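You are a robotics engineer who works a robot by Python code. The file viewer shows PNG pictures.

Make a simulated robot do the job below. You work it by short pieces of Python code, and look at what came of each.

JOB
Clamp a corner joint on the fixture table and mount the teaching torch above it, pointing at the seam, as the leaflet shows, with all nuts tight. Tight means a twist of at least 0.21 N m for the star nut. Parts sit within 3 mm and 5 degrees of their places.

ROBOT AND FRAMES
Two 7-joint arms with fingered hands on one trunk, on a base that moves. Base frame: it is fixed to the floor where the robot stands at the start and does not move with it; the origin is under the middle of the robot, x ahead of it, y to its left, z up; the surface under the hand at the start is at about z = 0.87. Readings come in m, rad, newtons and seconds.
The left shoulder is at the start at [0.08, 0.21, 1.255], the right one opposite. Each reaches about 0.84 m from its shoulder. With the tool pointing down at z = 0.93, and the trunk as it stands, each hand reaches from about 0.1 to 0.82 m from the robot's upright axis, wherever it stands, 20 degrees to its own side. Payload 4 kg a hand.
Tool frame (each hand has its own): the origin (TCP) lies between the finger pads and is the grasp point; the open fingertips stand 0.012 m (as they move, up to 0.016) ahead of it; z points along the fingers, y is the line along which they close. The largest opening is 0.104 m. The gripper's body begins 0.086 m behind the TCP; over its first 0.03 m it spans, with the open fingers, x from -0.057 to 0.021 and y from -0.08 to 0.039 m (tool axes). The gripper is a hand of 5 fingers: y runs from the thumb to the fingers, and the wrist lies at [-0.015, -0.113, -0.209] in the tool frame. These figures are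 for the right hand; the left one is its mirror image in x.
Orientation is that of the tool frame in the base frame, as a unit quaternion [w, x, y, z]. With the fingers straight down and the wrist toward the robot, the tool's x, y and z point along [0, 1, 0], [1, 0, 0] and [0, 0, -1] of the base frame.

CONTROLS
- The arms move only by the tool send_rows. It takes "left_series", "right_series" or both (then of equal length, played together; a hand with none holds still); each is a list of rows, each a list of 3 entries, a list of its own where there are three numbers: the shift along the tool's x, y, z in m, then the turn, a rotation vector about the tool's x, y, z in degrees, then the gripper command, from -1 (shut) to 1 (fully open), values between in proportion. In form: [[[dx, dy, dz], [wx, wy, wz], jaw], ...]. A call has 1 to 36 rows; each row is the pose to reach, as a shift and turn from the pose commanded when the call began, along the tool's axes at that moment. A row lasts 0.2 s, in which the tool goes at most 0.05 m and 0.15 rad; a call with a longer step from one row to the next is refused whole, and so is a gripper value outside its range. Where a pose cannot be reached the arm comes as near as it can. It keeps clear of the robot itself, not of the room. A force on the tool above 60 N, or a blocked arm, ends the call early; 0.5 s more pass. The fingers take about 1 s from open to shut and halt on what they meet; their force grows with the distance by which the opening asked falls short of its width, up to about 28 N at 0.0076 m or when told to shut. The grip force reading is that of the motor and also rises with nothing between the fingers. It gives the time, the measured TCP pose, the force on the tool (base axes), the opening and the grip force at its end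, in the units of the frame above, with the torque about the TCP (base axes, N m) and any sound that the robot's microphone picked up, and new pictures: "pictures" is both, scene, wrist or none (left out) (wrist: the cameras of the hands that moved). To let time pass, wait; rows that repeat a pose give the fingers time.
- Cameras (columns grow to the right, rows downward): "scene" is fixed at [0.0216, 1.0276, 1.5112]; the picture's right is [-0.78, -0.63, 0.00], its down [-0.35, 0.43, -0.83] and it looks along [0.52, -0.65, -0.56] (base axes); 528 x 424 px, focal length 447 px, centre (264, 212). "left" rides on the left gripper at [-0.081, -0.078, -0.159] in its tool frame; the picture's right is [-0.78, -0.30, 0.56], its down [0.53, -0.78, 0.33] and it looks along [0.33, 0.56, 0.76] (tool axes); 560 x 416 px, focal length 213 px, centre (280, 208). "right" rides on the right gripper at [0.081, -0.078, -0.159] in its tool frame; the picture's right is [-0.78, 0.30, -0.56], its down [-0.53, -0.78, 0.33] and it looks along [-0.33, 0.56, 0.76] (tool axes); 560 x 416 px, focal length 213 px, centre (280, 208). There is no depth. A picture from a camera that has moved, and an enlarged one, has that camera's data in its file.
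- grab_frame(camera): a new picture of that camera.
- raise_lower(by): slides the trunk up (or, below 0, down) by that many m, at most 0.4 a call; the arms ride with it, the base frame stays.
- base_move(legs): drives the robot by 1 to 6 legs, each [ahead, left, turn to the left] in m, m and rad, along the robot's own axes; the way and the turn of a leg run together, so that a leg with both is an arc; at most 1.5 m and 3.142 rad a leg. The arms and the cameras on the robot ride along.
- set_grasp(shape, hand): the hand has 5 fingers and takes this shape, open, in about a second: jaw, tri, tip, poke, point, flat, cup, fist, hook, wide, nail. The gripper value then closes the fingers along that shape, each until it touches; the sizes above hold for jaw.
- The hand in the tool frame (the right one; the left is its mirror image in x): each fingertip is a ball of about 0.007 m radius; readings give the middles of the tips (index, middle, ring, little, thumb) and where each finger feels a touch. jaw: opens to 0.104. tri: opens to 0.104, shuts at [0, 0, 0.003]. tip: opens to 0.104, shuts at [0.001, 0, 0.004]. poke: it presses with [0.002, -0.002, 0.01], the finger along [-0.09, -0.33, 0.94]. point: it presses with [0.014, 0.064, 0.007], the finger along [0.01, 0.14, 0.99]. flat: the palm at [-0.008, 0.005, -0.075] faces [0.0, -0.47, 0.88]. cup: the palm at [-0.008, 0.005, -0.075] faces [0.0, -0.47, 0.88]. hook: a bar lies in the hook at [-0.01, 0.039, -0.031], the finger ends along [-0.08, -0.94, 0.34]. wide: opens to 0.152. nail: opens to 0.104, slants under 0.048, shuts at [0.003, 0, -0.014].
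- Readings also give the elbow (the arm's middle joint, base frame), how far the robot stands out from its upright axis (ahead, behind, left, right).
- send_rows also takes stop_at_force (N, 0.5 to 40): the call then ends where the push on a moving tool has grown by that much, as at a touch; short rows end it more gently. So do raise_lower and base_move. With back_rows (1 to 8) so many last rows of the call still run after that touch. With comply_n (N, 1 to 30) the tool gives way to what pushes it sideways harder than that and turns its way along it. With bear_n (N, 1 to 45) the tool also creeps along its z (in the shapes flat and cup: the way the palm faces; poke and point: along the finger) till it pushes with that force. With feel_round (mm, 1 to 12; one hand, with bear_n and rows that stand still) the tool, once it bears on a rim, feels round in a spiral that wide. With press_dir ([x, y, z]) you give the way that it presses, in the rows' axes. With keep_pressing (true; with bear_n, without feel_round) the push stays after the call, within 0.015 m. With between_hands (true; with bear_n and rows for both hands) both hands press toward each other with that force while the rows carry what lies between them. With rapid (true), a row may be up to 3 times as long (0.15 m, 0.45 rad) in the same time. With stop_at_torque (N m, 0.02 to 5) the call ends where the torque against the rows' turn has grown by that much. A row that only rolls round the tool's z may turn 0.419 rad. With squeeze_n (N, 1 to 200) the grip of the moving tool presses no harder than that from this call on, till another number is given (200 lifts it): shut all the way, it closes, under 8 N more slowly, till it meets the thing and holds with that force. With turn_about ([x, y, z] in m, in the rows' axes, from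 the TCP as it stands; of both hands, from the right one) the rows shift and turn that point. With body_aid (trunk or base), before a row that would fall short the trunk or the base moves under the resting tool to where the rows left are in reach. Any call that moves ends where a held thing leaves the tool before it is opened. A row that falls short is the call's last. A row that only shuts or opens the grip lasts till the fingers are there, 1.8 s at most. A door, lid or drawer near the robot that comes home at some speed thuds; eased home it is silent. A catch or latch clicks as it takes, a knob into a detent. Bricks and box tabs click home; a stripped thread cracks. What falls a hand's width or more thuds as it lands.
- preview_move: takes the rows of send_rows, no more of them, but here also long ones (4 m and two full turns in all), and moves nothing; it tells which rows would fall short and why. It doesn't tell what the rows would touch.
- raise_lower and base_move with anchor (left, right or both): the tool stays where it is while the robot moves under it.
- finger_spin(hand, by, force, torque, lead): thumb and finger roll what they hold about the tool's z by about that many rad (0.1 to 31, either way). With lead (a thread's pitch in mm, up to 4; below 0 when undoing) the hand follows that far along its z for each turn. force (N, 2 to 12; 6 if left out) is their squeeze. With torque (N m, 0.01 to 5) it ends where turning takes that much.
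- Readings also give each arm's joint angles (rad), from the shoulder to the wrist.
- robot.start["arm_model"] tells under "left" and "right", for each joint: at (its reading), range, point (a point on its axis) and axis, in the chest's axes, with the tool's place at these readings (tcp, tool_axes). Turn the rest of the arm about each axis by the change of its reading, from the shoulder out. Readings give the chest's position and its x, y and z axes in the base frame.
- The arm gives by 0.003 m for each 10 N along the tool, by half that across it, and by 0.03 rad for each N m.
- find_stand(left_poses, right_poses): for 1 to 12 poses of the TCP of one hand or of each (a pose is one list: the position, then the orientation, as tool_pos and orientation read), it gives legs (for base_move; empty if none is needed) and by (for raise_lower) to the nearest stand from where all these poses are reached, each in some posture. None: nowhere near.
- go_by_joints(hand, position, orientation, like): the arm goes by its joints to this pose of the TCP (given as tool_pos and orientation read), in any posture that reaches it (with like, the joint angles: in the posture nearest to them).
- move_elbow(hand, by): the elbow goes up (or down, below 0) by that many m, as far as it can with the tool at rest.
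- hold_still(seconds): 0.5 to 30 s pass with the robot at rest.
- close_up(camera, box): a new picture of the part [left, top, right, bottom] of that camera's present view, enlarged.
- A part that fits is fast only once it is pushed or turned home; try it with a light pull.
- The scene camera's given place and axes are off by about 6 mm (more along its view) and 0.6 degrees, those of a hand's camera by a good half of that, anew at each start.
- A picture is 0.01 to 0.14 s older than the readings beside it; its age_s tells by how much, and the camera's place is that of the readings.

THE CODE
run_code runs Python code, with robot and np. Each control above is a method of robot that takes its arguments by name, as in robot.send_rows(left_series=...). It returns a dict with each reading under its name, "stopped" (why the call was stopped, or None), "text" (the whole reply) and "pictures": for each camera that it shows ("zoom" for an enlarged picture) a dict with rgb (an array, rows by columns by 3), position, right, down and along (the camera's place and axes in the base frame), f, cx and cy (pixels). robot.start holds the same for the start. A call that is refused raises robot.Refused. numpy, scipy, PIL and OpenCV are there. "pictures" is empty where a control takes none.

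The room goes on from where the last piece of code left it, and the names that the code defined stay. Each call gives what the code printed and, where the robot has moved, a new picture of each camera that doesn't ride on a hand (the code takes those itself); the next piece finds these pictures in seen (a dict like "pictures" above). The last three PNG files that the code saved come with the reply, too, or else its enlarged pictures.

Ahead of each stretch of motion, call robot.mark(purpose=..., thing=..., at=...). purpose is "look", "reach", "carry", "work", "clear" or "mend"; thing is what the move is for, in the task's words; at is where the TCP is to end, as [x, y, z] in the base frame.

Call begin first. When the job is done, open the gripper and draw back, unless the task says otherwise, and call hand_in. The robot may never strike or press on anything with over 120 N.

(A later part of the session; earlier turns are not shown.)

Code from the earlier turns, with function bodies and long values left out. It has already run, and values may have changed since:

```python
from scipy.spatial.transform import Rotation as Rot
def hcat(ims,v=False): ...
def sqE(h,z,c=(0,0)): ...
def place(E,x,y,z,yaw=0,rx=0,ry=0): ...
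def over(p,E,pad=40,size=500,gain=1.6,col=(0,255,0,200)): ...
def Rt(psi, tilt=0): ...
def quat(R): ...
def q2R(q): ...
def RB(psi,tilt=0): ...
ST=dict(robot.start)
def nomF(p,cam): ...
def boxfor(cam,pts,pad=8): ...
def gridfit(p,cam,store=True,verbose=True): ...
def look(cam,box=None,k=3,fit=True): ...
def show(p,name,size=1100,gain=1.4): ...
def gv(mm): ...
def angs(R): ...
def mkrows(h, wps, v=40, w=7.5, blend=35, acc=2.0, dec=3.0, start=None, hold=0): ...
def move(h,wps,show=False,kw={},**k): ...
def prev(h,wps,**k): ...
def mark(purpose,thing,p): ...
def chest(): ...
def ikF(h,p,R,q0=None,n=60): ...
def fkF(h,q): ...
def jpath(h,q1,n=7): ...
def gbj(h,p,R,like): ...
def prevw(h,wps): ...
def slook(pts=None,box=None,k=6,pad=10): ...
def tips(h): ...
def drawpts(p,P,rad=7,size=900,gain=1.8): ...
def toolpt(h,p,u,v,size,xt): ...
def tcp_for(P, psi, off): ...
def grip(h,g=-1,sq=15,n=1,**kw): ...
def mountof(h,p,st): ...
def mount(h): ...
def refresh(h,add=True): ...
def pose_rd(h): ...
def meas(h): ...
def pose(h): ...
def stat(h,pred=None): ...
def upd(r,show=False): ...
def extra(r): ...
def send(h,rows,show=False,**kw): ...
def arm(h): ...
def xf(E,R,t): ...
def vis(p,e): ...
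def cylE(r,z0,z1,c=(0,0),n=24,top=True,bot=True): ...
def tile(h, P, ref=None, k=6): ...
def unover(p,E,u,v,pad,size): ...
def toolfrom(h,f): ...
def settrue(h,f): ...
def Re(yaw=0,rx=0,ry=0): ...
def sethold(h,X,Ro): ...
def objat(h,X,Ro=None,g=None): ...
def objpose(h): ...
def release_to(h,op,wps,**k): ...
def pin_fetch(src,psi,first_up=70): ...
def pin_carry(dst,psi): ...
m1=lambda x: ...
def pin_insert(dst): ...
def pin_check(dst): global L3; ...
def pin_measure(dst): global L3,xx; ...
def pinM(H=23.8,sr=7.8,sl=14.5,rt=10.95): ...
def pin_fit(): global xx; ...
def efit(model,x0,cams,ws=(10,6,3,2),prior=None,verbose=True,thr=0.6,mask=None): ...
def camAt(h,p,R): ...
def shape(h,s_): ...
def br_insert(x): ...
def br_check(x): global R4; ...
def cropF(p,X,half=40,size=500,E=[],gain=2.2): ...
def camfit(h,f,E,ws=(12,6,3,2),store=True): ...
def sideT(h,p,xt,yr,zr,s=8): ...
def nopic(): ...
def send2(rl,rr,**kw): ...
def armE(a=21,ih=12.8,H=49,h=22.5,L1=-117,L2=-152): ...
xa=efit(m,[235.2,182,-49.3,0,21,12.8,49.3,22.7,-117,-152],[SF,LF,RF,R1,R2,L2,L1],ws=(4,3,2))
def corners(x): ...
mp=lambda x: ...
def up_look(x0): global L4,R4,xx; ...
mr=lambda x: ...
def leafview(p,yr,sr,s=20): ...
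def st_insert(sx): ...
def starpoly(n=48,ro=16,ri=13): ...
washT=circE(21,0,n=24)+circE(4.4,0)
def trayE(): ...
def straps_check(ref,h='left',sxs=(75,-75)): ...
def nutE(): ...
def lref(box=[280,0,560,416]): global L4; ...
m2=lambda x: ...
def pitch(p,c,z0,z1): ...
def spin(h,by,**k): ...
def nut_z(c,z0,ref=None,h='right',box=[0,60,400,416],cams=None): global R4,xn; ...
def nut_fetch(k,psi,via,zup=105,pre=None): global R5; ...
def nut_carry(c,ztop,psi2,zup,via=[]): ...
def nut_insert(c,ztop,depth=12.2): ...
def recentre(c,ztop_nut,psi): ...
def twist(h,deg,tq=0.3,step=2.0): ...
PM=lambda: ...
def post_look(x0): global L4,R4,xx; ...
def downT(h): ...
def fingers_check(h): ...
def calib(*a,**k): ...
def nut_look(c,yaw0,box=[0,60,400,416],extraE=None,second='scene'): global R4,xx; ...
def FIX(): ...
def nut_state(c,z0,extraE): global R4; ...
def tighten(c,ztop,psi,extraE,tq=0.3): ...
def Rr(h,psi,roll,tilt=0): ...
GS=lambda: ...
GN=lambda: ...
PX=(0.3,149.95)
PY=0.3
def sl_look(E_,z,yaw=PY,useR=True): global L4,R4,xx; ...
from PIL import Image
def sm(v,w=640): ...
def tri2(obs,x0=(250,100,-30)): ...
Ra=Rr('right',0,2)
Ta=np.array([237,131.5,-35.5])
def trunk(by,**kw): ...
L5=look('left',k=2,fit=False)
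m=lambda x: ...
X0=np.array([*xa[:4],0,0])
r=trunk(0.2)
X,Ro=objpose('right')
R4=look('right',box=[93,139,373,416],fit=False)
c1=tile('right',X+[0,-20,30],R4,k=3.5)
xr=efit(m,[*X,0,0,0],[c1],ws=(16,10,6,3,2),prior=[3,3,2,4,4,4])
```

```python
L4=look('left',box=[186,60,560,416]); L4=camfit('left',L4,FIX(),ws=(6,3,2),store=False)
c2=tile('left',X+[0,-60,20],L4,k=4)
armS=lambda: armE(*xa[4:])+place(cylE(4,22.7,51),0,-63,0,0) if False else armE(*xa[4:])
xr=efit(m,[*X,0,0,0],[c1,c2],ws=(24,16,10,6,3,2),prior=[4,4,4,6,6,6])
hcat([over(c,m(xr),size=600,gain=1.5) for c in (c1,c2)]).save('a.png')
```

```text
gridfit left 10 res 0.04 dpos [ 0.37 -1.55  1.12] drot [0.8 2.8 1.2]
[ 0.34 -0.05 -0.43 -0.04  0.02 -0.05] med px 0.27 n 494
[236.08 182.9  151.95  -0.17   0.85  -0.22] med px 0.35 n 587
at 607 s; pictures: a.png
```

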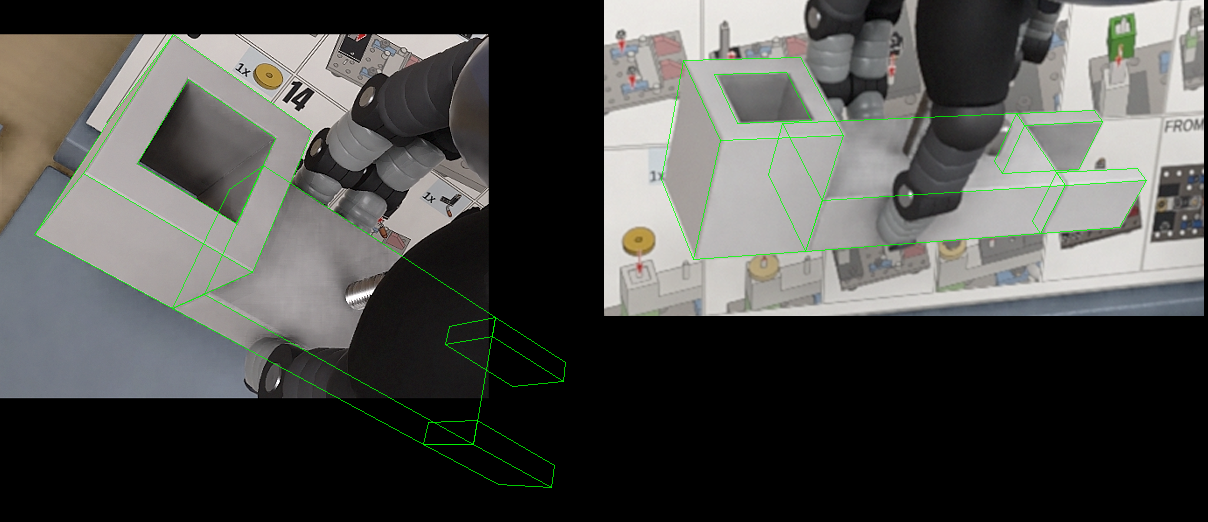

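```python
sethold('right',xr[:3],Re(*xr[3:6]))
wps=[objat('right',(130,160,222),Re(PY)),objat('right',(*PX,220),Re(PY)),objat('right',(*PX,184),Re(PY))]
prev('right',wps,v=26,blend=[60,14],dec=4)
r=move('right',wps,v=26,blend=[60,14],dec=4); arm('right')
def arm_look():
    global L4,R4,xr,c1,c2
    R4=look('right'); R4=camfit('right',R4,FIX(),ws=(6,3,2),store=False); settrue('right',R4); X,Ro=objpose('right'); print(X)
    L4=look('left',box=[186,60,560,416]); L4=camfit('left',L4,FIX(),ws=(6,3,2),store=False)
    c1=tile('right',X+[0,-20,30],R4,k=3.5); c2=tile('left',X+[0,-45,10],L4,k=3.5)
    e=Rot.from_matrix(Ro).as_euler('xyz',degrees=True)
    xr=efit(lambda x: place(armE(*xa[4:]),*x[:6]),[*X,e[2],e[0],e[1]],[c1,c2],ws=(16,10,6,3,2),prior=[4,4,4,6,6,6])
    hcat([over(c,place(armE(*xa[4:]),*xr)+place(sqE(12.15,176),*PX,0,PY),size=560,gain=1.5) for c in (c1,c2)]+[sm(R4,400)]).save('a.png')
arm_look()
```

```text
in hand [49.53 -2.06 16.53] axis [ 0.021 -0.005 -1.   ]
15 every row is in reach
right fingertips at the last pose, as now bent (base frame): [[0.578, 0.476, 1.104], [0.58, 0.458, 1.103], [0.553, 0.437, 1.172], [0.552, 0.426, 1.177], [0.528, 0.463, 1.105]]
right F [  2.3  99.9 199.6] inn [-1.4 -0.4  0.4] ypr [ 0.6 -0.3  1.1] f [ 0.4  0.4 -4.1] tq [-0.03  0.01 -0.01] w 35.4 gf 18.1 t 610.5
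  q [-0.056, 1.114, -1.248, 1.634, 0.45, -1.784, 1.354] elbow [-107. -205.  310.] touch [[0.0087, 0.0193, 0.0041], [-0.0095, 0.0189, 0.0035], None, None, [-0.0007, -0.0229, 0.0026]]
gridfit right 10 res 0.03 dpos [ 0.93 -0.63  0.59] drot [-1.2  1.1 -1.7]
[ 0.12 -0.03 -0.05 -0.02  0.   -0.03] med px 0.18 n 410
true [  1.6  99.2 199.7] shift [-0.7 -0.7  0.1] [ 0.48 -0.39  0.96]
[ -0.9979 148.9501 184.0229]
gridfit left 9 res 0.02 dpos [0.51 0.33 0.32] drot [1.7 1.6 0.9]
[ 0.7  -0.02 -0.49 -0.06  0.07 -0.05] med px 0.24 n 450
[ -0.87 149.08 184.69   0.08   0.16   0.12] med px 0.43 n 583
at 610 s; pictures: scene, a.png
```

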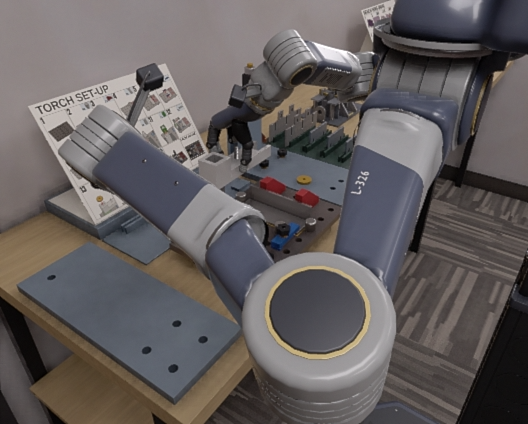

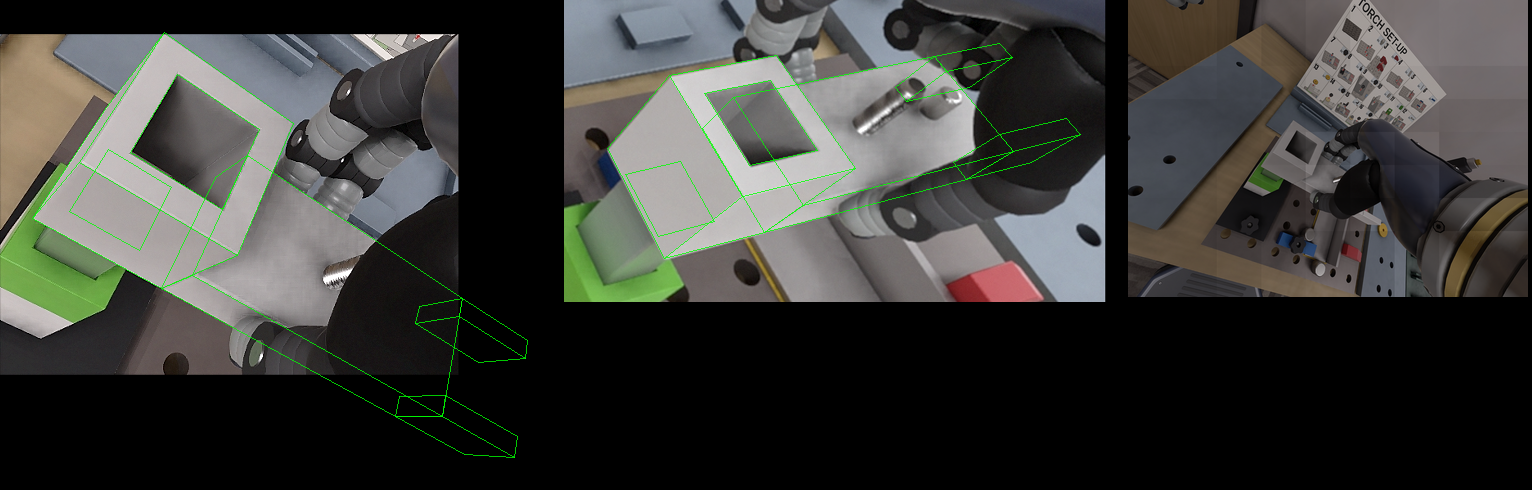

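```python
sethold('right',xr[:3],Re(*xr[3:6]))
r=move('right',[objat('right',(*PX,181.5),Re(PY)),objat('right',(*PX,170),Re(PY))],v=1.6,blend=1,kw=dict(stop_at_force=2.5)); arm('right')
arm_look()
```

```text
in hand [49.67 -1.93 15.86] axis [ 0.014 -0.005 -1.   ]
STOPPED stopped in row 11 (right hand): the force on the tool changed by as much as was asked; the commanded pose now lies on the row's line, as far along as the tool got
  | stopped in row 11 (right hand): the force on the tool changed by as much as was asked; the commanded pose now lies on the row's line, as far along as the tool got
right F [  2.1  99.  188.7]  ypr [ 0.4 -0.3  1. ] f [-0.5 -1.6 -3.3] tq [ 0.03 -0.02 -0.01] w 34.9 gf 17.4 t 613.1
  q [-0.051, 1.089, -1.264, 1.623, 0.428, -1.759, 1.358] elbow [-110. -205.  304.] touch [[0.0088, 0.0198, 0.0039], [-0.0081, 0.0195, 0.0039], None, None, [-0.0003, -0.0231, 0.0023]]
gridfit right 10 res 0.03 dpos [ 0.96  0.29 -0.5 ] drot [-0.   1.4 -0.9]
[ 0.37 -0.1  -0.07  0.01  0.07 -0.03] med px 0.17 n 418
true [  2.2  99.5 188.2] shift [ 0.1  0.4 -0.6] [ 0.43 -0.26  1.  ]
[ -0.1289 149.3818 173.1885]
gridfit left 8 res 0.03 dpos [0.28 0.47 0.15] drot [1.3 1.2 1.1]
[ 0.54  0.04 -0.61 -0.07  0.05 -0.04] med px 0.26 n 435
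[ -0.61 150.16 176.48   0.97   4.48   0.18] med px 0.35 n 605
at 613 s; pictures: scene, a.png
```

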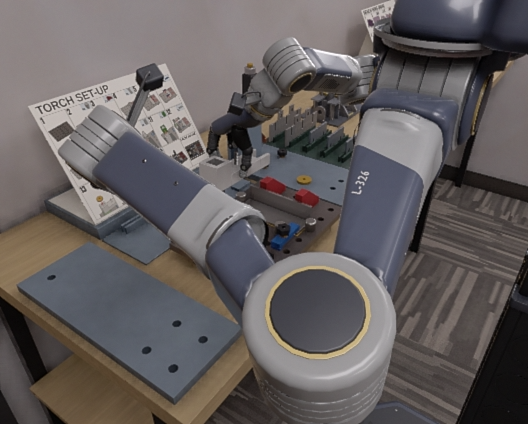

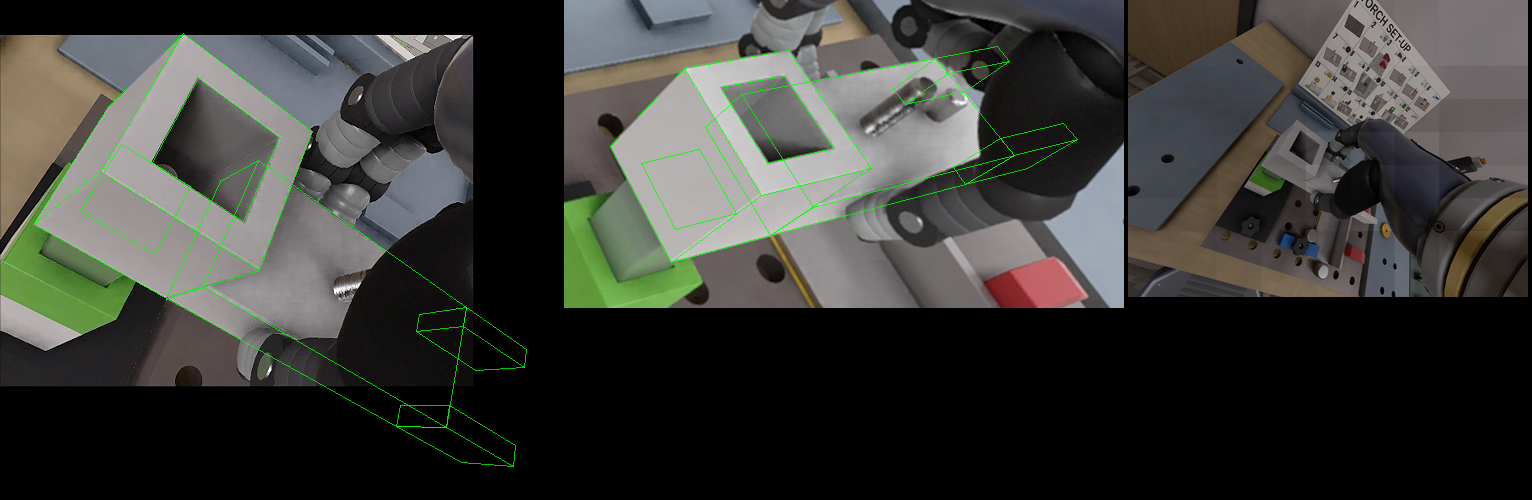

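```python
p,R=pose('right')
mark('mend','arm',p+[1,0,5])
r=move('right',[(p+[1.0,0,5],R,None)],v=2); arm('right')
arm_look()
```

```text
right F [  4.2  99.8 193.4] inn [2.  0.7 0.6] ypr [ 0.5 -0.3  0.9] f [-0.7 -0.9 -4.4] tq [0.   0.02 0.03] w 34.5 gf 18.6 t 614.5
  q [-0.056, 1.1, -1.251, 1.618, 0.436, -1.766, 1.349] elbow [-111. -203.  301.] touch [[0.0085, 0.0202, 0.0039], [-0.0086, 0.0202, 0.0039], None, None, [0.0, -0.0212, 0.0022]]
gridfit right 10 res 0.03 dpos [-0.26  0.04 -0.09] drot [-0.7  0.5 -0.3]
[ 0.09 -0.07 -0.05 -0.01  0.   -0.02] med px 0.17 n 414
true [  4.4 100.2 193.1] shift [ 0.2  0.4 -0.3] [ 0.49 -0.33  0.93]
[  1.939  150.0999 178.0976]
gridfit left 9 res 0.02 dpos [0.67 0.42 0.27] drot [1.5 1.9 0.8]
[ 0.58  0.07 -0.71 -0.09  0.05 -0.06] med px 0.24 n 444
[  1.97 150.63 179.     0.65   1.62   0.72] med px 0.38 n 582
at 615 s; pictures: scene, a.png
```

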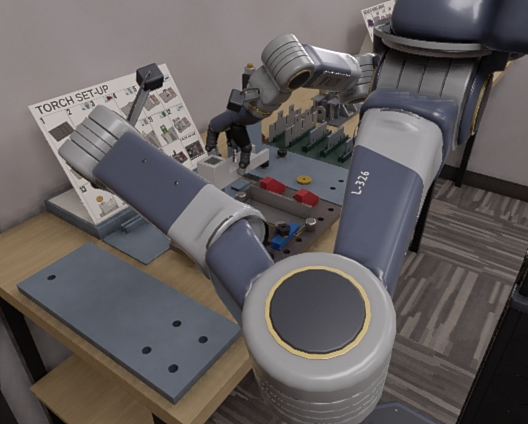

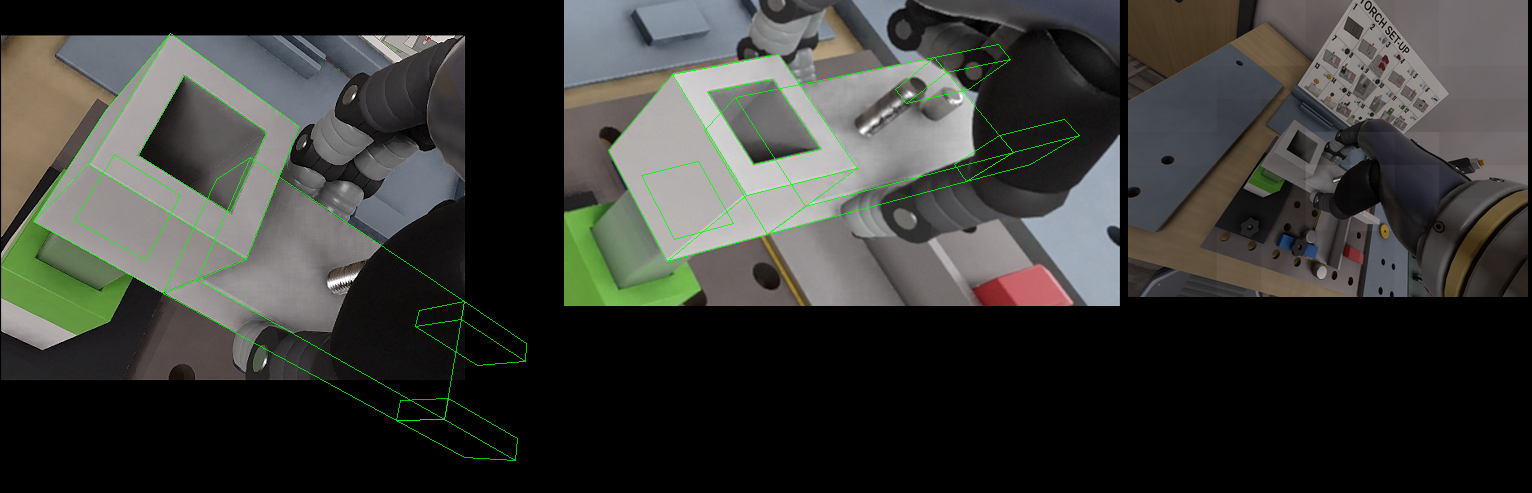

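```python
sethold('right',xr[:3],Re(*xr[3:6]))
mark('carry','arm',objat('right',(*PX,126),Re(PY))[0])
r=move('right',[objat('right',(*PX,177.3),Re(PY))],v=1.2,w=0.8); arm('right')
arm_look()
```

```text
in hand [50.21 -1.9  14.97] axis [-0.012  0.007 -1.   ]
right F [  2.3 100.5 192.8] inn [ 0.2  1.2 -0.2] ypr [ 0.3  0.4 -0.6] f [ 0.4  0.6 -3.8] tq [-0.02 -0.03  0.01] w 33.9 gf 18.1 t 615.6
  q [-0.072, 1.107, -1.264, 1.616, 0.426, -1.787, 1.354] elbow [-106. -202.  306.] touch [[0.0076, 0.0193, 0.0036], [-0.0077, 0.0186, 0.0037], None, None, [0.0017, -0.0224, 0.0031]]
gridfit right 10 res 0.04 dpos [-0.75 -1.31  0.72] drot [0.4 0.5 0.2]
[ 0.17 -0.09 -0.08 -0.    0.02 -0.02] med px 0.19 n 394
true [  1.8 100.4 193.2] shift [-0.5 -0.2  0.4] [ 0.48  0.34 -0.41]
[ -0.4437 150.4493 177.8294]
gridfit left 9 res 0.02 dpos [0.71 0.3  0.36] drot [1.7 1.9 0.7]
[ 0.91 -0.14 -0.6  -0.05  0.1  -0.07] med px 0.24 n 431
[  1.34 151.05 177.78  -1.57   0.73  -0.19] med px 0.34 n 563
at 616 s; pictures: scene, a.png
```

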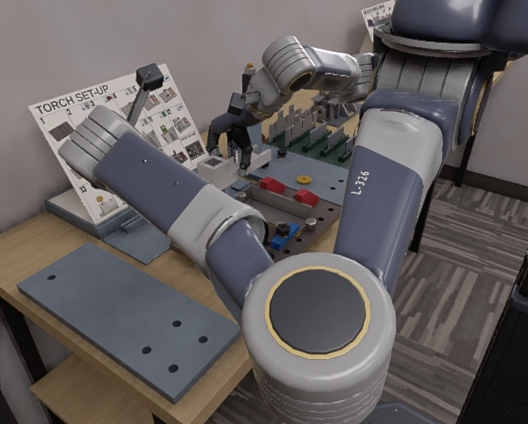

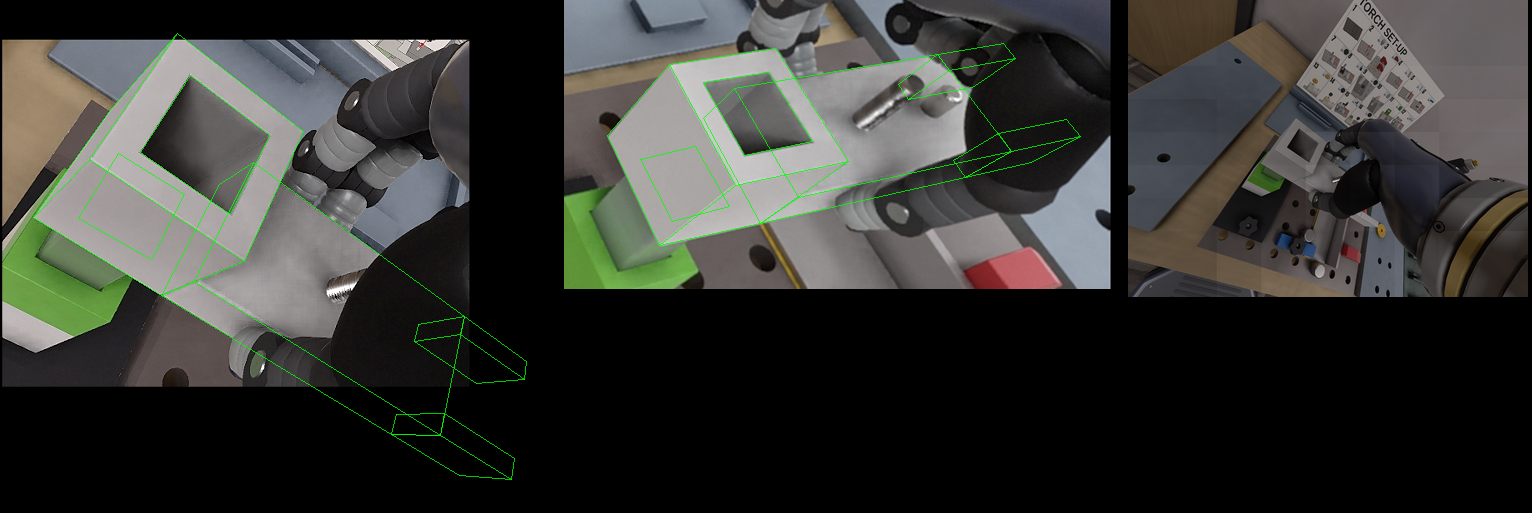

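```python
sethold('right',xr[:3],Re(*xr[3:6]))
Ro=Re(-0.3,1.0,0)
pts=[(0.3,149.1,176.8),(0.3,149.1,174.6),(-1.4,149.1,174.3),(1.9,149.1,174.0),(0.3,149.3,173.8),(0.3,150.6,173.5),(*PX,172.5)]
wps=[objat('right',P,Ro) for P in pts]
r=move('right',wps,v=1.0,w=0.7,blend=0.3,acc=1,dec=1,kw=dict(squeeze_n=16)); arm('right')
arm_look()
```

```text
in hand [50.8  -0.11 15.02] axis [-0.02   0.002 -1.   ]
right F [  1.9  99.1 187.9] inn [ 0.1 -0.1  0.5] ypr [ 1.7  0.2 -0.3] f [-0.1  1.  -3.7] tq [ 0.07 -0.03 -0.01] w 33.0 gf 15.7 t 618.5
  q [-0.058, 1.093, -1.272, 1.623, 0.419, -1.765, 1.335] elbow [-111. -204.  304.] touch [[0.009, 0.0199, 0.0045], [-0.0091, 0.0189, 0.0041], None, None, [0.0014, -0.0223, 0.0029]]
gridfit right 10 res 0.04 dpos [0.89 0.12 0.01] drot [1.  0.6 0.8]
[ 0.39 -0.04 -0.18 -0.01  0.08 -0.03] med px 0.18 n 400
true [  1.9  99.1 187.7] shift [-0.1 -0.1 -0.2] [ 1.71  0.29 -0.51]
[  0.3496 149.6922 172.2746]
gridfit left 9 res 0.02 dpos [0.52 0.38 0.3 ] drot [1.6 1.6 0.8]
[ 0.8  -0.   -0.62 -0.07  0.08 -0.07] med px 0.28 n 464
[ -0.35 149.63 173.59   0.64   2.29   0.64] med px 0.32 n 606
at 619 s; pictures: scene, a.png
```

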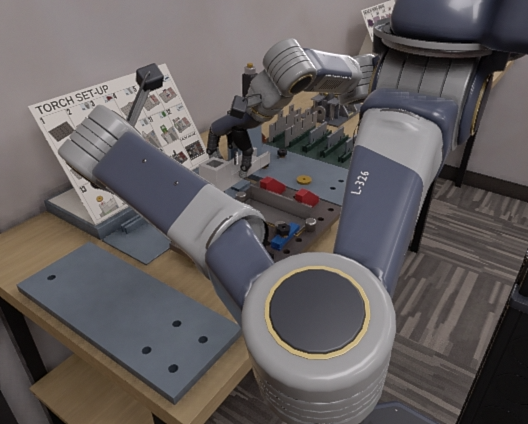

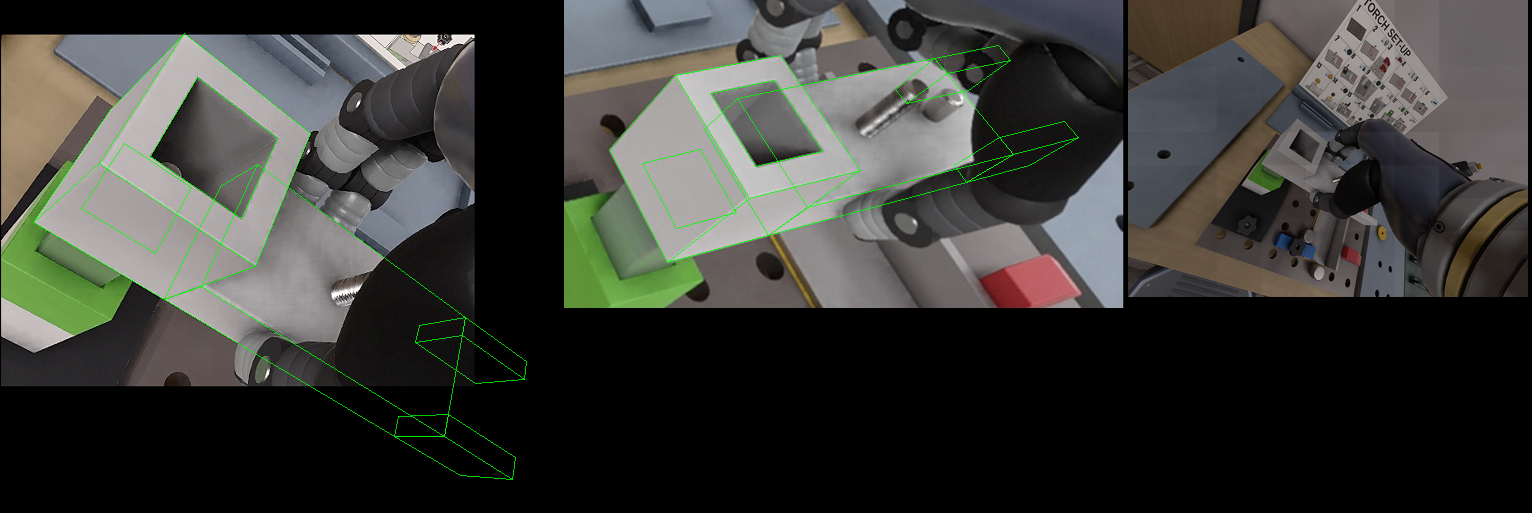

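```python
sethold('right',xr[:3],Re(*xr[3:6]))
Ro=Re(PY,0.2,0)
r=move('right',[objat('right',(*PX,169),Ro),objat('right',(*PX,123),Ro)],v=2.6,w=0.7,blend=1,kw=dict(stop_at_force=3.5)); arm('right')
arm_look()
```

```text
in hand [50.74 -0.8  13.7 ] axis [-0.049  0.015 -0.999]
STOPPED stopped in row 23 (right hand): the force on the tool changed by as much as was asked; the commanded pose now lies on the row's line, as far along as the tool got
  | stopped in row 23 (right hand): the force on the tool changed by as much as was asked; the commanded pose now lies on the row's line, as far along as the tool got
right F [  1.1 100.1 144.1]  ypr [ 1.3  0.9 -2.7] f [ 0.3  0.1 -3.2] tq [ 0.03 -0.05 -0.05] w 33.0 gf 15.7 t 623.6
  q [-0.066, 1.028, -1.354, 1.564, 0.342, -1.702, 1.368] elbow [-116. -204.  287.] touch [[0.0089, 0.0201, 0.0041], [-0.01, 0.0195, 0.0036], None, None, [0.0007, -0.0219, 0.0026]]
gridfit right 10 res 0.03 dpos [ 0.98 -0.23 -0.11] drot [ 0.6 -0.5 -0.6]
[-0.16 -0.38 -0.37 -0.02 -0.06 -0.02] med px 0.22 n 439
true [  2.  100.1 144.4] shift [0.9 0.1 0.2] [ 1.24  0.82 -2.64]
[  0.3413 150.1788 128.3292]
gridfit left 8 res 0.03 dpos [ 0.18  0.72 -0.05] drot [0.7 0.9 1.1]
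[ 0.64 -0.7   0.29  0.11  0.08 -0.03] med px 0.24 n 406
[ -0.13 150.03 128.61   0.19   0.34   0.15] med px 0.37 n 479
at 624 s; pictures: scene, a.png
```

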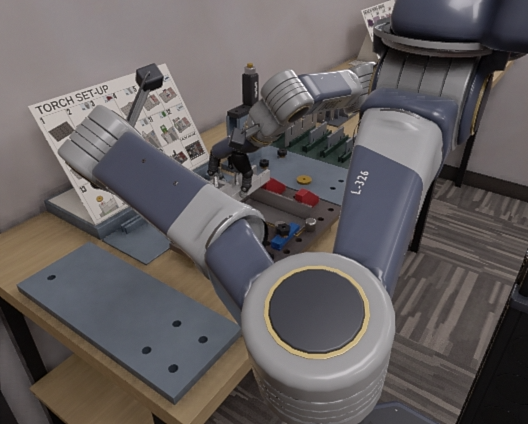

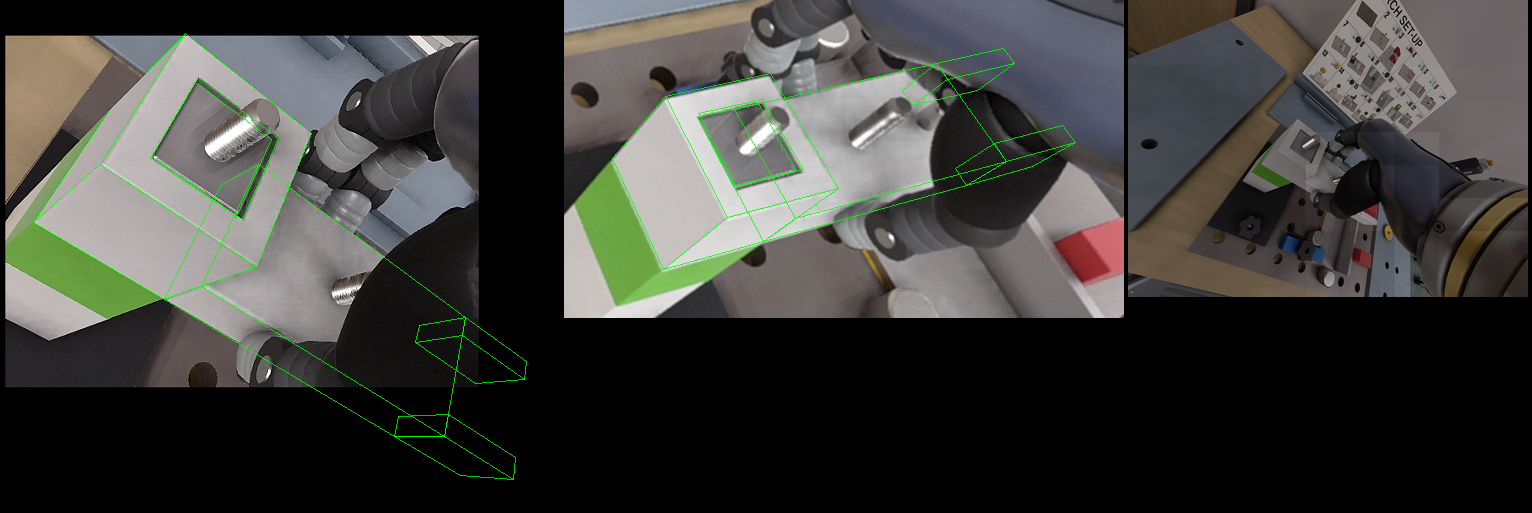

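```python
p,R=pose('right')
r=move('right',[(p+[0,0,-2.2],R,None)],v=1.0,hold=2); arm('right')
arm_look()
```

```text
right F [  1.5 100.4 142.6] inn [-0.9  0.6  0.8] ypr [ 1.2  0.9 -2.6] f [0.8 0.4 0.4] tq [ 0.04 -0.02 -0.06] w 34.1 gf 16.3 t 625.3
  q [-0.066, 1.025, -1.354, 1.564, 0.34, -1.7, 1.37] elbow [-117. -201.  289.] touch [[0.0087, 0.0196, 0.0042], [-0.0077, 0.0198, 0.0039], None, None, [0.0013, -0.0224, 0.0027]]
gridfit right 10 res 0.05 dpos [ 0.76 -2.12  0.84] drot [ 1.5  0.6 -0.5]
[ 0.27 -0.44 -0.41  0.01  0.09 -0.02] med px 0.29 n 447
true [  1.4 100.  143.7] shift [-0.2 -0.4  1.2] [ 1.21  1.03 -2.66]
[ -0.1896 150.0352 127.6943]
gridfit left 8 res 0.04 dpos [0.   0.24 0.45] drot [2.  0.7 1.1]
[ 0.65 -1.13  0.8   0.21  0.08 -0.04] med px 0.23 n 430
[ -0.5  150.27 128.57   0.13   0.61  -0.07] med px 0.37 n 502
at 625 s; pictures: scene, a.png
```

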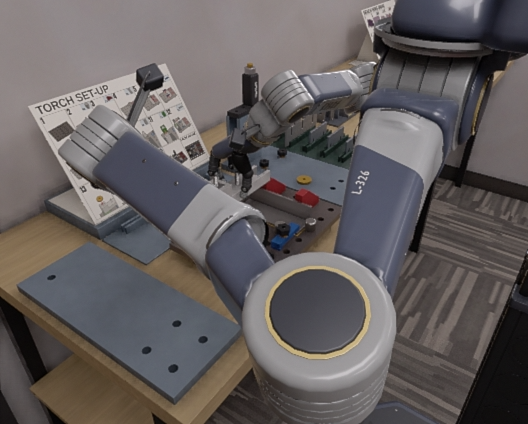

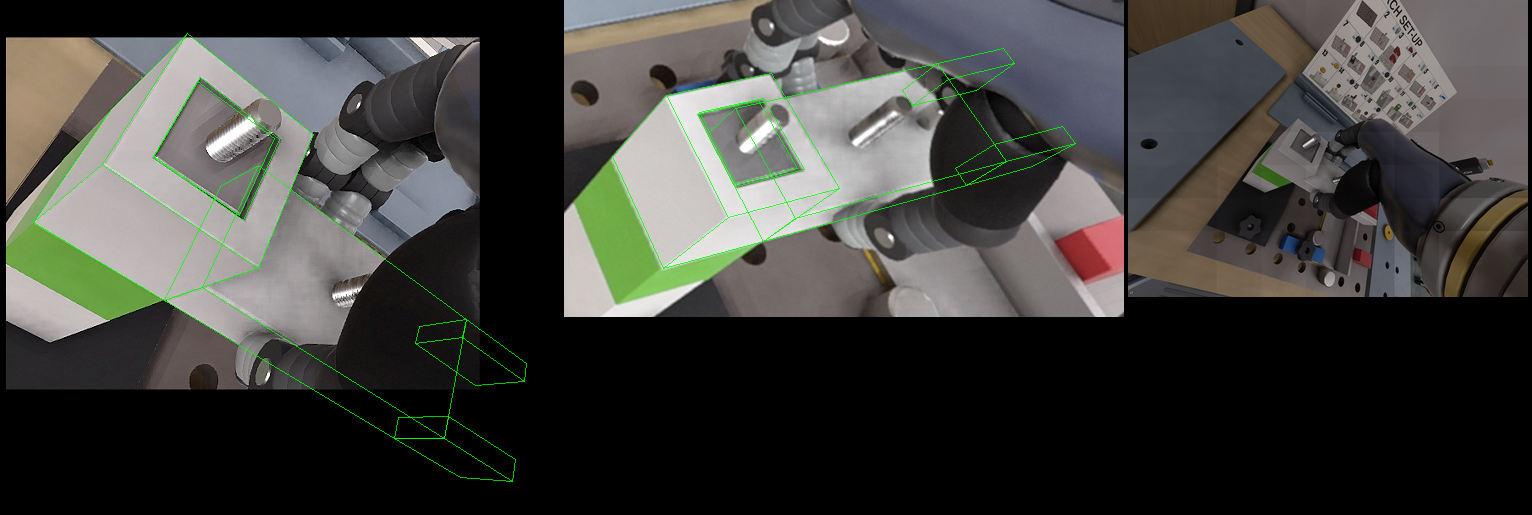

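```python
p,R=pose('right')
mark('clear','arm',p+[0,0,55])
r=send('right',[[[0,0,0],[0,0,0],gv(54)]])
Rw=Rt(0,-1.0); Tw=np.array([55.3+1.0,-286.35,-24.8])
mark('reach','yellow washer',Tw)
wps=[(p+[0,-5,62],R,None),((35,-170,150),Rw,None),(Tw+[0,0,70],Rw,None),(Tw+[0,0,28],Rw,None)]
prev('right',wps,v=36,blend=[30,80,25])
r=move('right',wps,v=36,blend=[30,80,25]); arm('right')
R4=look('right'); R4=camfit('right',R4,FIX()+trayE(),ws=(6,3,2),store=False)
c1=tile('right',np.array([55.3,-286.35,-30]),R4,k=5)
hcat([sm(R4,600),over(c1,place(washT,55.3,-286.35,-28.15),size=450,gain=1.5)]).save('a.png')
```

```text
right F [  1.3 100.1 143.9] inn [-0.1  0.2  0.4] ypr [ 1.3  1.  -2.7] f [ 0.6 -0.  -0.5] tq [0.   0.01 0.02] w 53.6 gf 0.0 t 627.6
17 every row is in reach
right fingertips at the last pose, as now bent (base frame): [[0.672, 0.096, 0.904], [0.673, 0.079, 0.902], [0.634, 0.059, 0.965], [0.634, 0.048, 0.969], [0.604, 0.082, 0.905]]
right F [  57.2 -287.7   -0.2] inn [ 0.9 -1.3 -3.4] ypr [ 0.2 -0.9  0.2] f [-0.8 -0.4  1.3] tq [-0.03 -0.02 -0.02] w 53.4 gf 0.1 t 631.6
  q [1.292, 0.791, -1.698, 1.51, 0.545, -0.843, 0.429] elbow [-334. -411.  236.] touch None
gridfit: too few 3
[-0.99 -0.87  0.03  0.07  0.06 -0.03] med px 0.18 n 227
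at 632 s; pictures: scene, a.png
```

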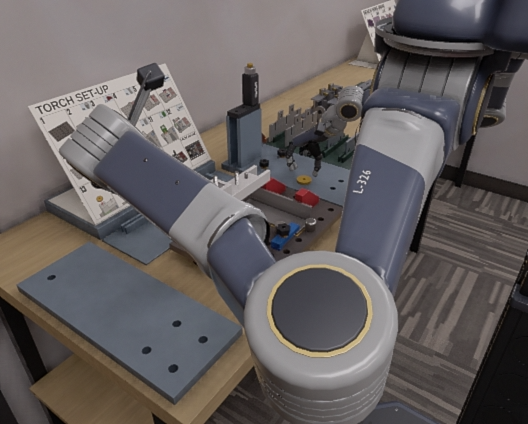

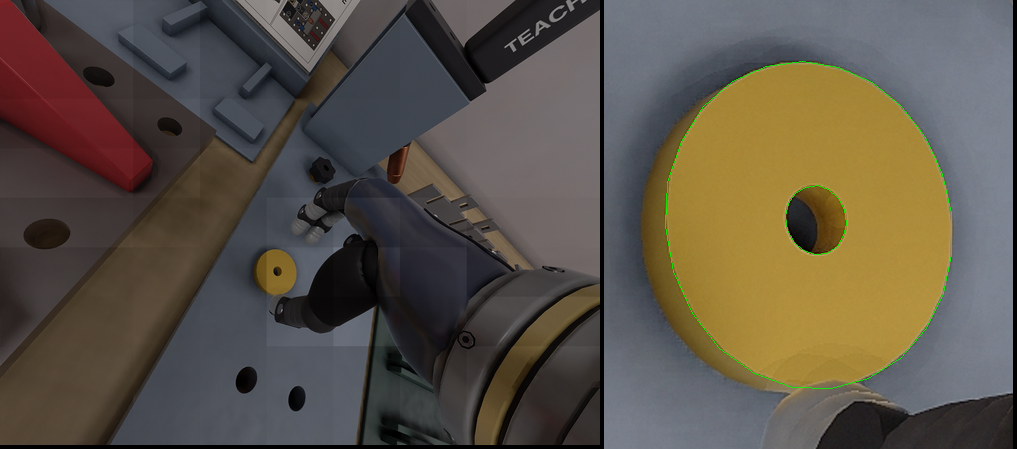

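```python
settrue('right',R4)
r=move('right',[(Tw+[0,0,-2.0],Rw,None)],v=3,dec=5,kw=dict(stop_at_force=2.5)); arm('right'); print(tips('right').round(1))
```

```text
true [  57.9 -287.1   -0.5] shift [ 0.7  0.6 -0.3] [ 0.15 -0.77  0.21]
STOPPED stopped in row 13 (right hand): the force on the tool changed by as much as was asked; the commanded pose now lies on the row's line, as far along as the tool got
  | stopped in row 13 (right hand): the force on the tool changed by as much as was asked; the commanded pose now lies on the row's line, as far along as the tool got
right F [  56.2 -286.1  -25. ]  ypr [ 0.2 -1.2  0.1] f [0.3 0.8 0.8] tq [ 0.03 -0.03  0.01] w 53.9 gf 0.1 t 634.7
  q [1.286, 0.75, -1.716, 1.449, 0.513, -0.794, 0.419] elbow [-336. -404.  231.] touch [[0.0138, 0.0358, 0.0125], [-0.0129, 0.0332, 0.0113], None, None, None]
[[  90.2 -276.7  -29.8]
 [  90.  -294.6  -29.8]
 [  50.6 -310.4   29.4]
 [  50.1 -322.3   37. ]
 [  21.5 -286.4  -27.5]]
at 635 s; pictures: scene
```

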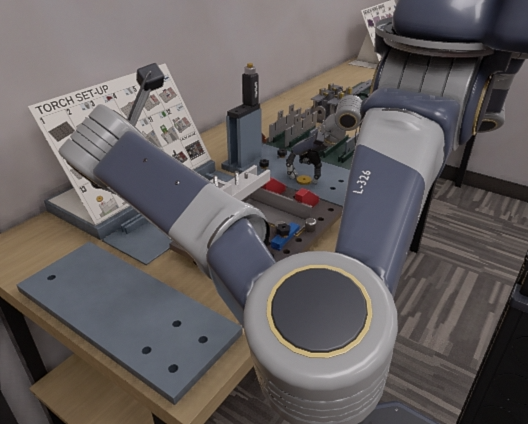

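```python
p,R=pose('right')
rows=mkrows('right',[(p+[0,-0.2,-0.9],Rt(0,0.9),None)],v=2,w=2,acc=1,dec=1)
rows=rows+[[rows[-1][0],rows[-1][1],-1.0]]
r=send('right',rows,squeeze_n=9); arm('right'); print(tips('right').round(1))
R5=look('right',box=[93,139,373,347],fit=False)
c1=tile('right',np.array([55.3,-286.35,-30]),R5,k=5)
mw=lambda x: place(washT,*x[:3],0,*x[3:5])
xw=efit(mw,[55.3,-286.35,-28.15,0,0],[c1],ws=(12,6,3,2),prior=[3,3,0.5,2,2])
over(c1,mw(xw),size=500,gain=1.5,pad=80).save('a.png')
```

```text
right F [  56.1 -286.1  -25.7] inn [-0.3  0.6  0.4] ypr [-0.1  0.8 -0.1] f [-0.3  0.7  2.1] tq [ 0.05  0.1  -0.01] w 33.6 gf 9.0 t 636.8
  q [1.325, 0.724, -1.731, 1.466, 0.463, -0.764, 0.429] elbow [-341. -400.  226.] touch [[0.0072, 0.017, 0.0053], [-0.0069, 0.0171, 0.0046], None, None, [0.0012, -0.024, 0.0057]]
[[  77.8 -277.7  -28.8]
 [  77.6 -294.7  -29.3]
 [  47.9 -310.9   32. ]
 [  46.7 -321.9   39. ]
 [  28.2 -285.6  -28.6]]
[  52.17 -286.83  -28.58    0.26    0.17] med px 0.31 n 90
at 637 s; pictures: scene, a.png
```

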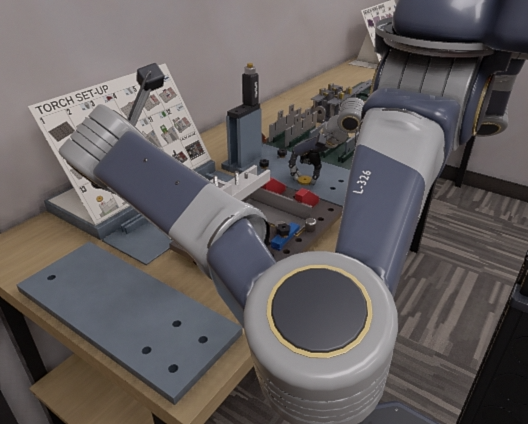

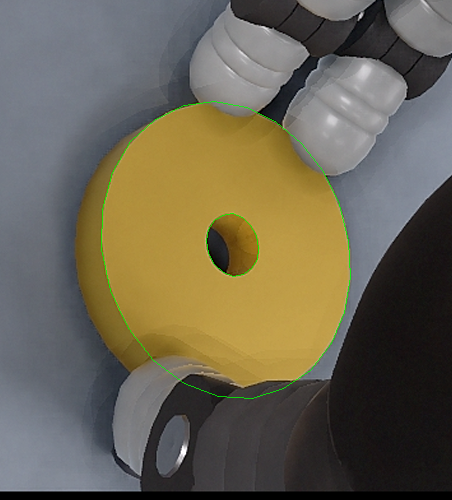

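```python
WASH=False
sethold('right',[xw[0],xw[1],-28.2],Re(0))
mark('carry','yellow washer',objat('right',(*PX,186),Re(0))[0])
p,R=pose('right')
r=move('right',[(p+[0,0,30],R,None)],v=8,acc=2,dec=1); arm('right')
X,Ro=objpose('right')
R5=look('right',box=[93,139,373,347],fit=False)
c1=tile('right',X,R5,k=5)
washF=washT+cylE(21,-8,0,top=False)
mw=lambda x: place(washF,*x[:3],0,*x[3:5])
xw=efit(mw,[*X,0,0],[c1],ws=(16,12,6,3,2),prior=[3,3,2,4,4]); print(X)
over(c1,mw(xw),size=500,gain=1.5,pad=80).save('a.png')
```

```text
in hand [-0.78 -3.94  2.43] axis [-0.001  0.014 -1.   ]
right F [  55.9 -285.9    3.7] inn [-0.4  0.4 -1.2] ypr [-0.2  0.8 -0.1] f [-0.7  0.1 -1. ] tq [-0.01  0.03 -0.02] w 25.2 gf 9.5 t 639.0
  q [1.332, 0.756, -1.705, 1.546, 0.487, -0.843, 0.435] elbow [-345. -402.  230.] touch [[0.0085, 0.0131, 0.0054], [-0.0075, 0.0127, 0.0035], None, None, [-0.0043, -0.025, 0.0107]]
[  50.38 -286.66   -0.73   -6.16    6.42] med px 0.38 n 54
[  51.9841 -286.6358    1.2007]
at 639 s; pictures: scene, a.png
```

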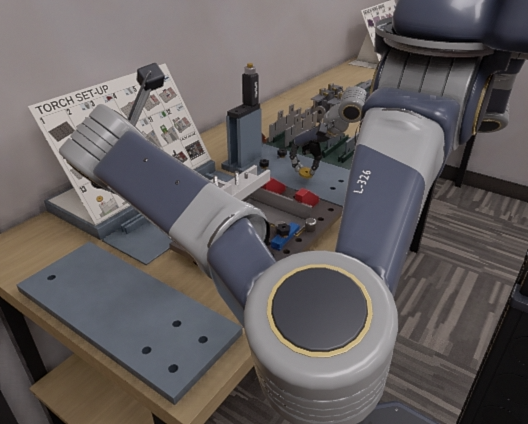

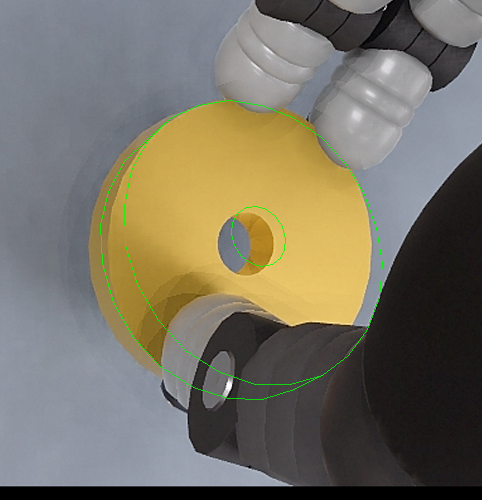

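```python
p,R=pose('right')
mark('mend','yellow washer',p+[0,0,-25])
r=move('right',[(p+[0,0,-25],R,None)],v=5,acc=1,dec=3,kw=dict(stop_at_force=2.5)); arm('right')
R5=look('right',box=[93,139,373,347],fit=False)
c1=tile('right',np.array([52,-286,-28.]),R5,k=5)
Image.fromarray(np.clip(c1['rgb']*1.5,0,255).astype('uint8')).save('a.png')
```

```text
STOPPED stopped in row 8 (right hand): the force on the tool changed by as much as was asked; the commanded pose now lies on the row's line, as far along as the tool got
  | stopped in row 8 (right hand): the force on the tool changed by as much as was asked; the commanded pose now lies on the row's line, as far along as the tool got
right F [  56.4 -285.4  -18.6]  ypr [-0.2  0.8 -0.1] f [-0.5  0.3  0. ] tq [ 0.01 -0.01 -0.01] w 25.2 gf 9.0 t 641.1
  q [1.326, 0.723, -1.717, 1.485, 0.466, -0.787, 0.421] elbow [-344. -399.  224.] touch [[0.0087, 0.0128, 0.005], [-0.007, 0.0127, 0.004], None, None, [-0.0035, -0.0255, 0.0109]]
at 641 s; pictures: scene, a.png
```

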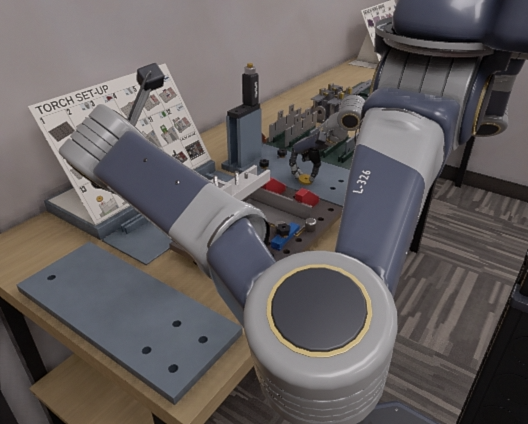

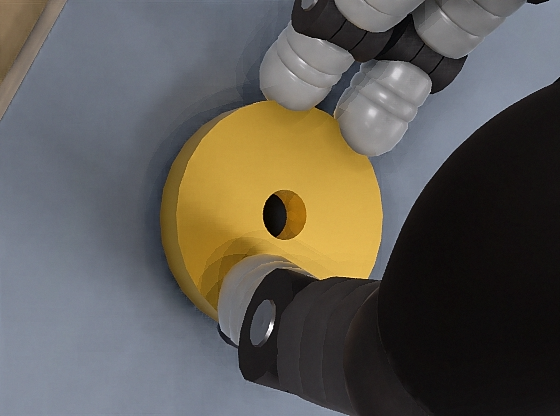

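```python
p,R=pose('right')
rows=mkrows('right',[(p+[0,0,-3],R,gv(40))],v=1.5,acc=1,dec=1)
print(len(rows)); r=send('right',rows)
p,R=pose('right')
r=move('right',[(p+[0,0,3],R,gv(54)),(np.array([p[0],p[1],-8]),Rt(0),gv(60))],v=8,blend=2)
shape('right','nail')
R5=look('right',box=[93,139,373,347],fit=False)
c1=tile('right',np.array([52,-286,-28.]),R5,k=4)
mw=lambda x: place(washF,*x[:3],0,*x[3:5])
xw=efit(mw,[52,-286.35,-28.15,0,0],[c1],ws=(20,12,6,3,2),prior=[5,5,0.2,0.5,0.5])
over(c1,mw(xw),size=500,gain=1.5,pad=80).save('a.png')
```

```text
4
right F [  56.1 -285.4  -21.9] inn [-0.5  0.  -0.5] ypr [-0.2  0.8 -0.1] f [ 0.6 -0.  -0.4] tq [-0.01 -0.03 -0.01] w 39.9 gf 0.1 t 643.0
right F [  56.  -285.4   -8.2] inn [-0.2  0.1 -0.4] ypr [-0.1  0.1 -0. ] f [-0.8 -0.8 -0.4] tq [-0.02 -0.05 -0.02] w 60.7 gf 0.0 t 644.6
right F [  55.9 -285.4   -8.4] inn [-0.2  0.  -0.3] ypr [-0.1  0.1 -0.1] f [ 0.4 -0.1 -0.3] tq [ 0.02 -0.02  0.01] w 94.8 gf 0.0 t 645.5
[[0.0015, 0.0546, 0.0039], [-0.0102, -0.0042, -0.0465], [-0.0252, -0.0075, -0.0554], [-0.0364, -0.008, -0.0614], [0.0007, -0.0588, 0.0018]]
[  53.13 -285.84  -28.28    0.08    0.14] med px 0.22 n 111
at 646 s; pictures: scene, a.png
```

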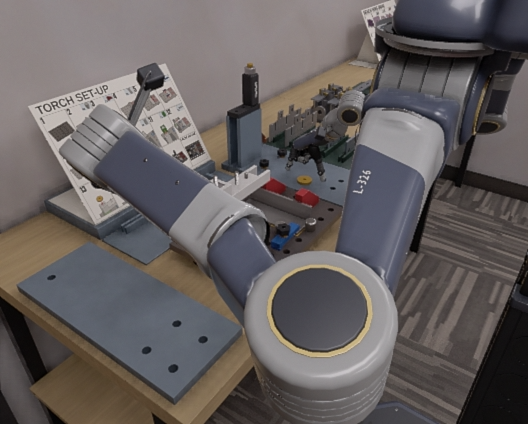

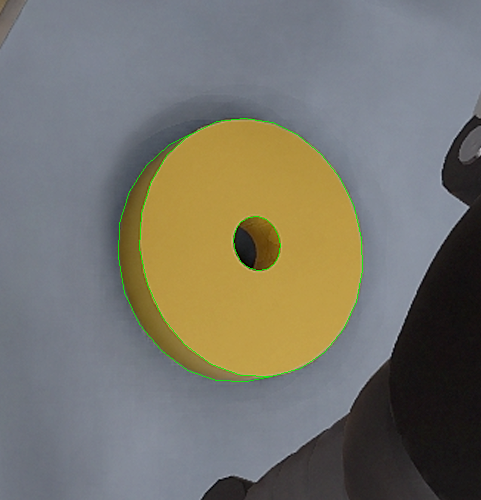

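```python
mark('reach','yellow washer',(54,-286,-28))
r=move('right',[((54,-286.5,-11),Rt(0),gv(48))],v=5,hold=2); arm('right')
print(np.array(ST['right_fingertips'])*1000); print(tips('right').round(1))
R5=look('right',box=[93,139,373,347],fit=False)
c1=tile('right',np.array([54,-286,-18.]),R5,k=3)
c2=slook([np.array([54,-286,-15.])])
hcat([Image.fromarray(np.clip(c['rgb']*1.6,0,255).astype('uint8')) for c in (c1,c2)]).save('a.png')
```

```text
right F [  53.8 -286.7  -10.5] inn [-0.3 -0.4  0.9] ypr [-0.1  0.  -0.1] f [-0.1 -0.1 -0. ] tq [-0.   -0.01  0.03] w 47.8 gf 0.0 t 647.7
  q [1.326, 0.737, -1.707, 1.506, 0.489, -0.82, 0.414] elbow [-341. -402.  227.] touch None
[[  1.3  31.3 -14.1]
 [ -9.7  -4.3 -46.9]
 [-25.2  -7.5 -55.4]
 [-35.7  -8.6 -61.4]
 [  1.2 -31.4 -14.5]]
[[  85.1 -285.5    3.6]
 [  49.5 -296.3   36.4]
 [  46.2 -311.8   44.9]
 [  45.1 -322.3   50.9]
 [  22.4 -285.4    3.9]]
at 648 s; pictures: scene, a.png
```

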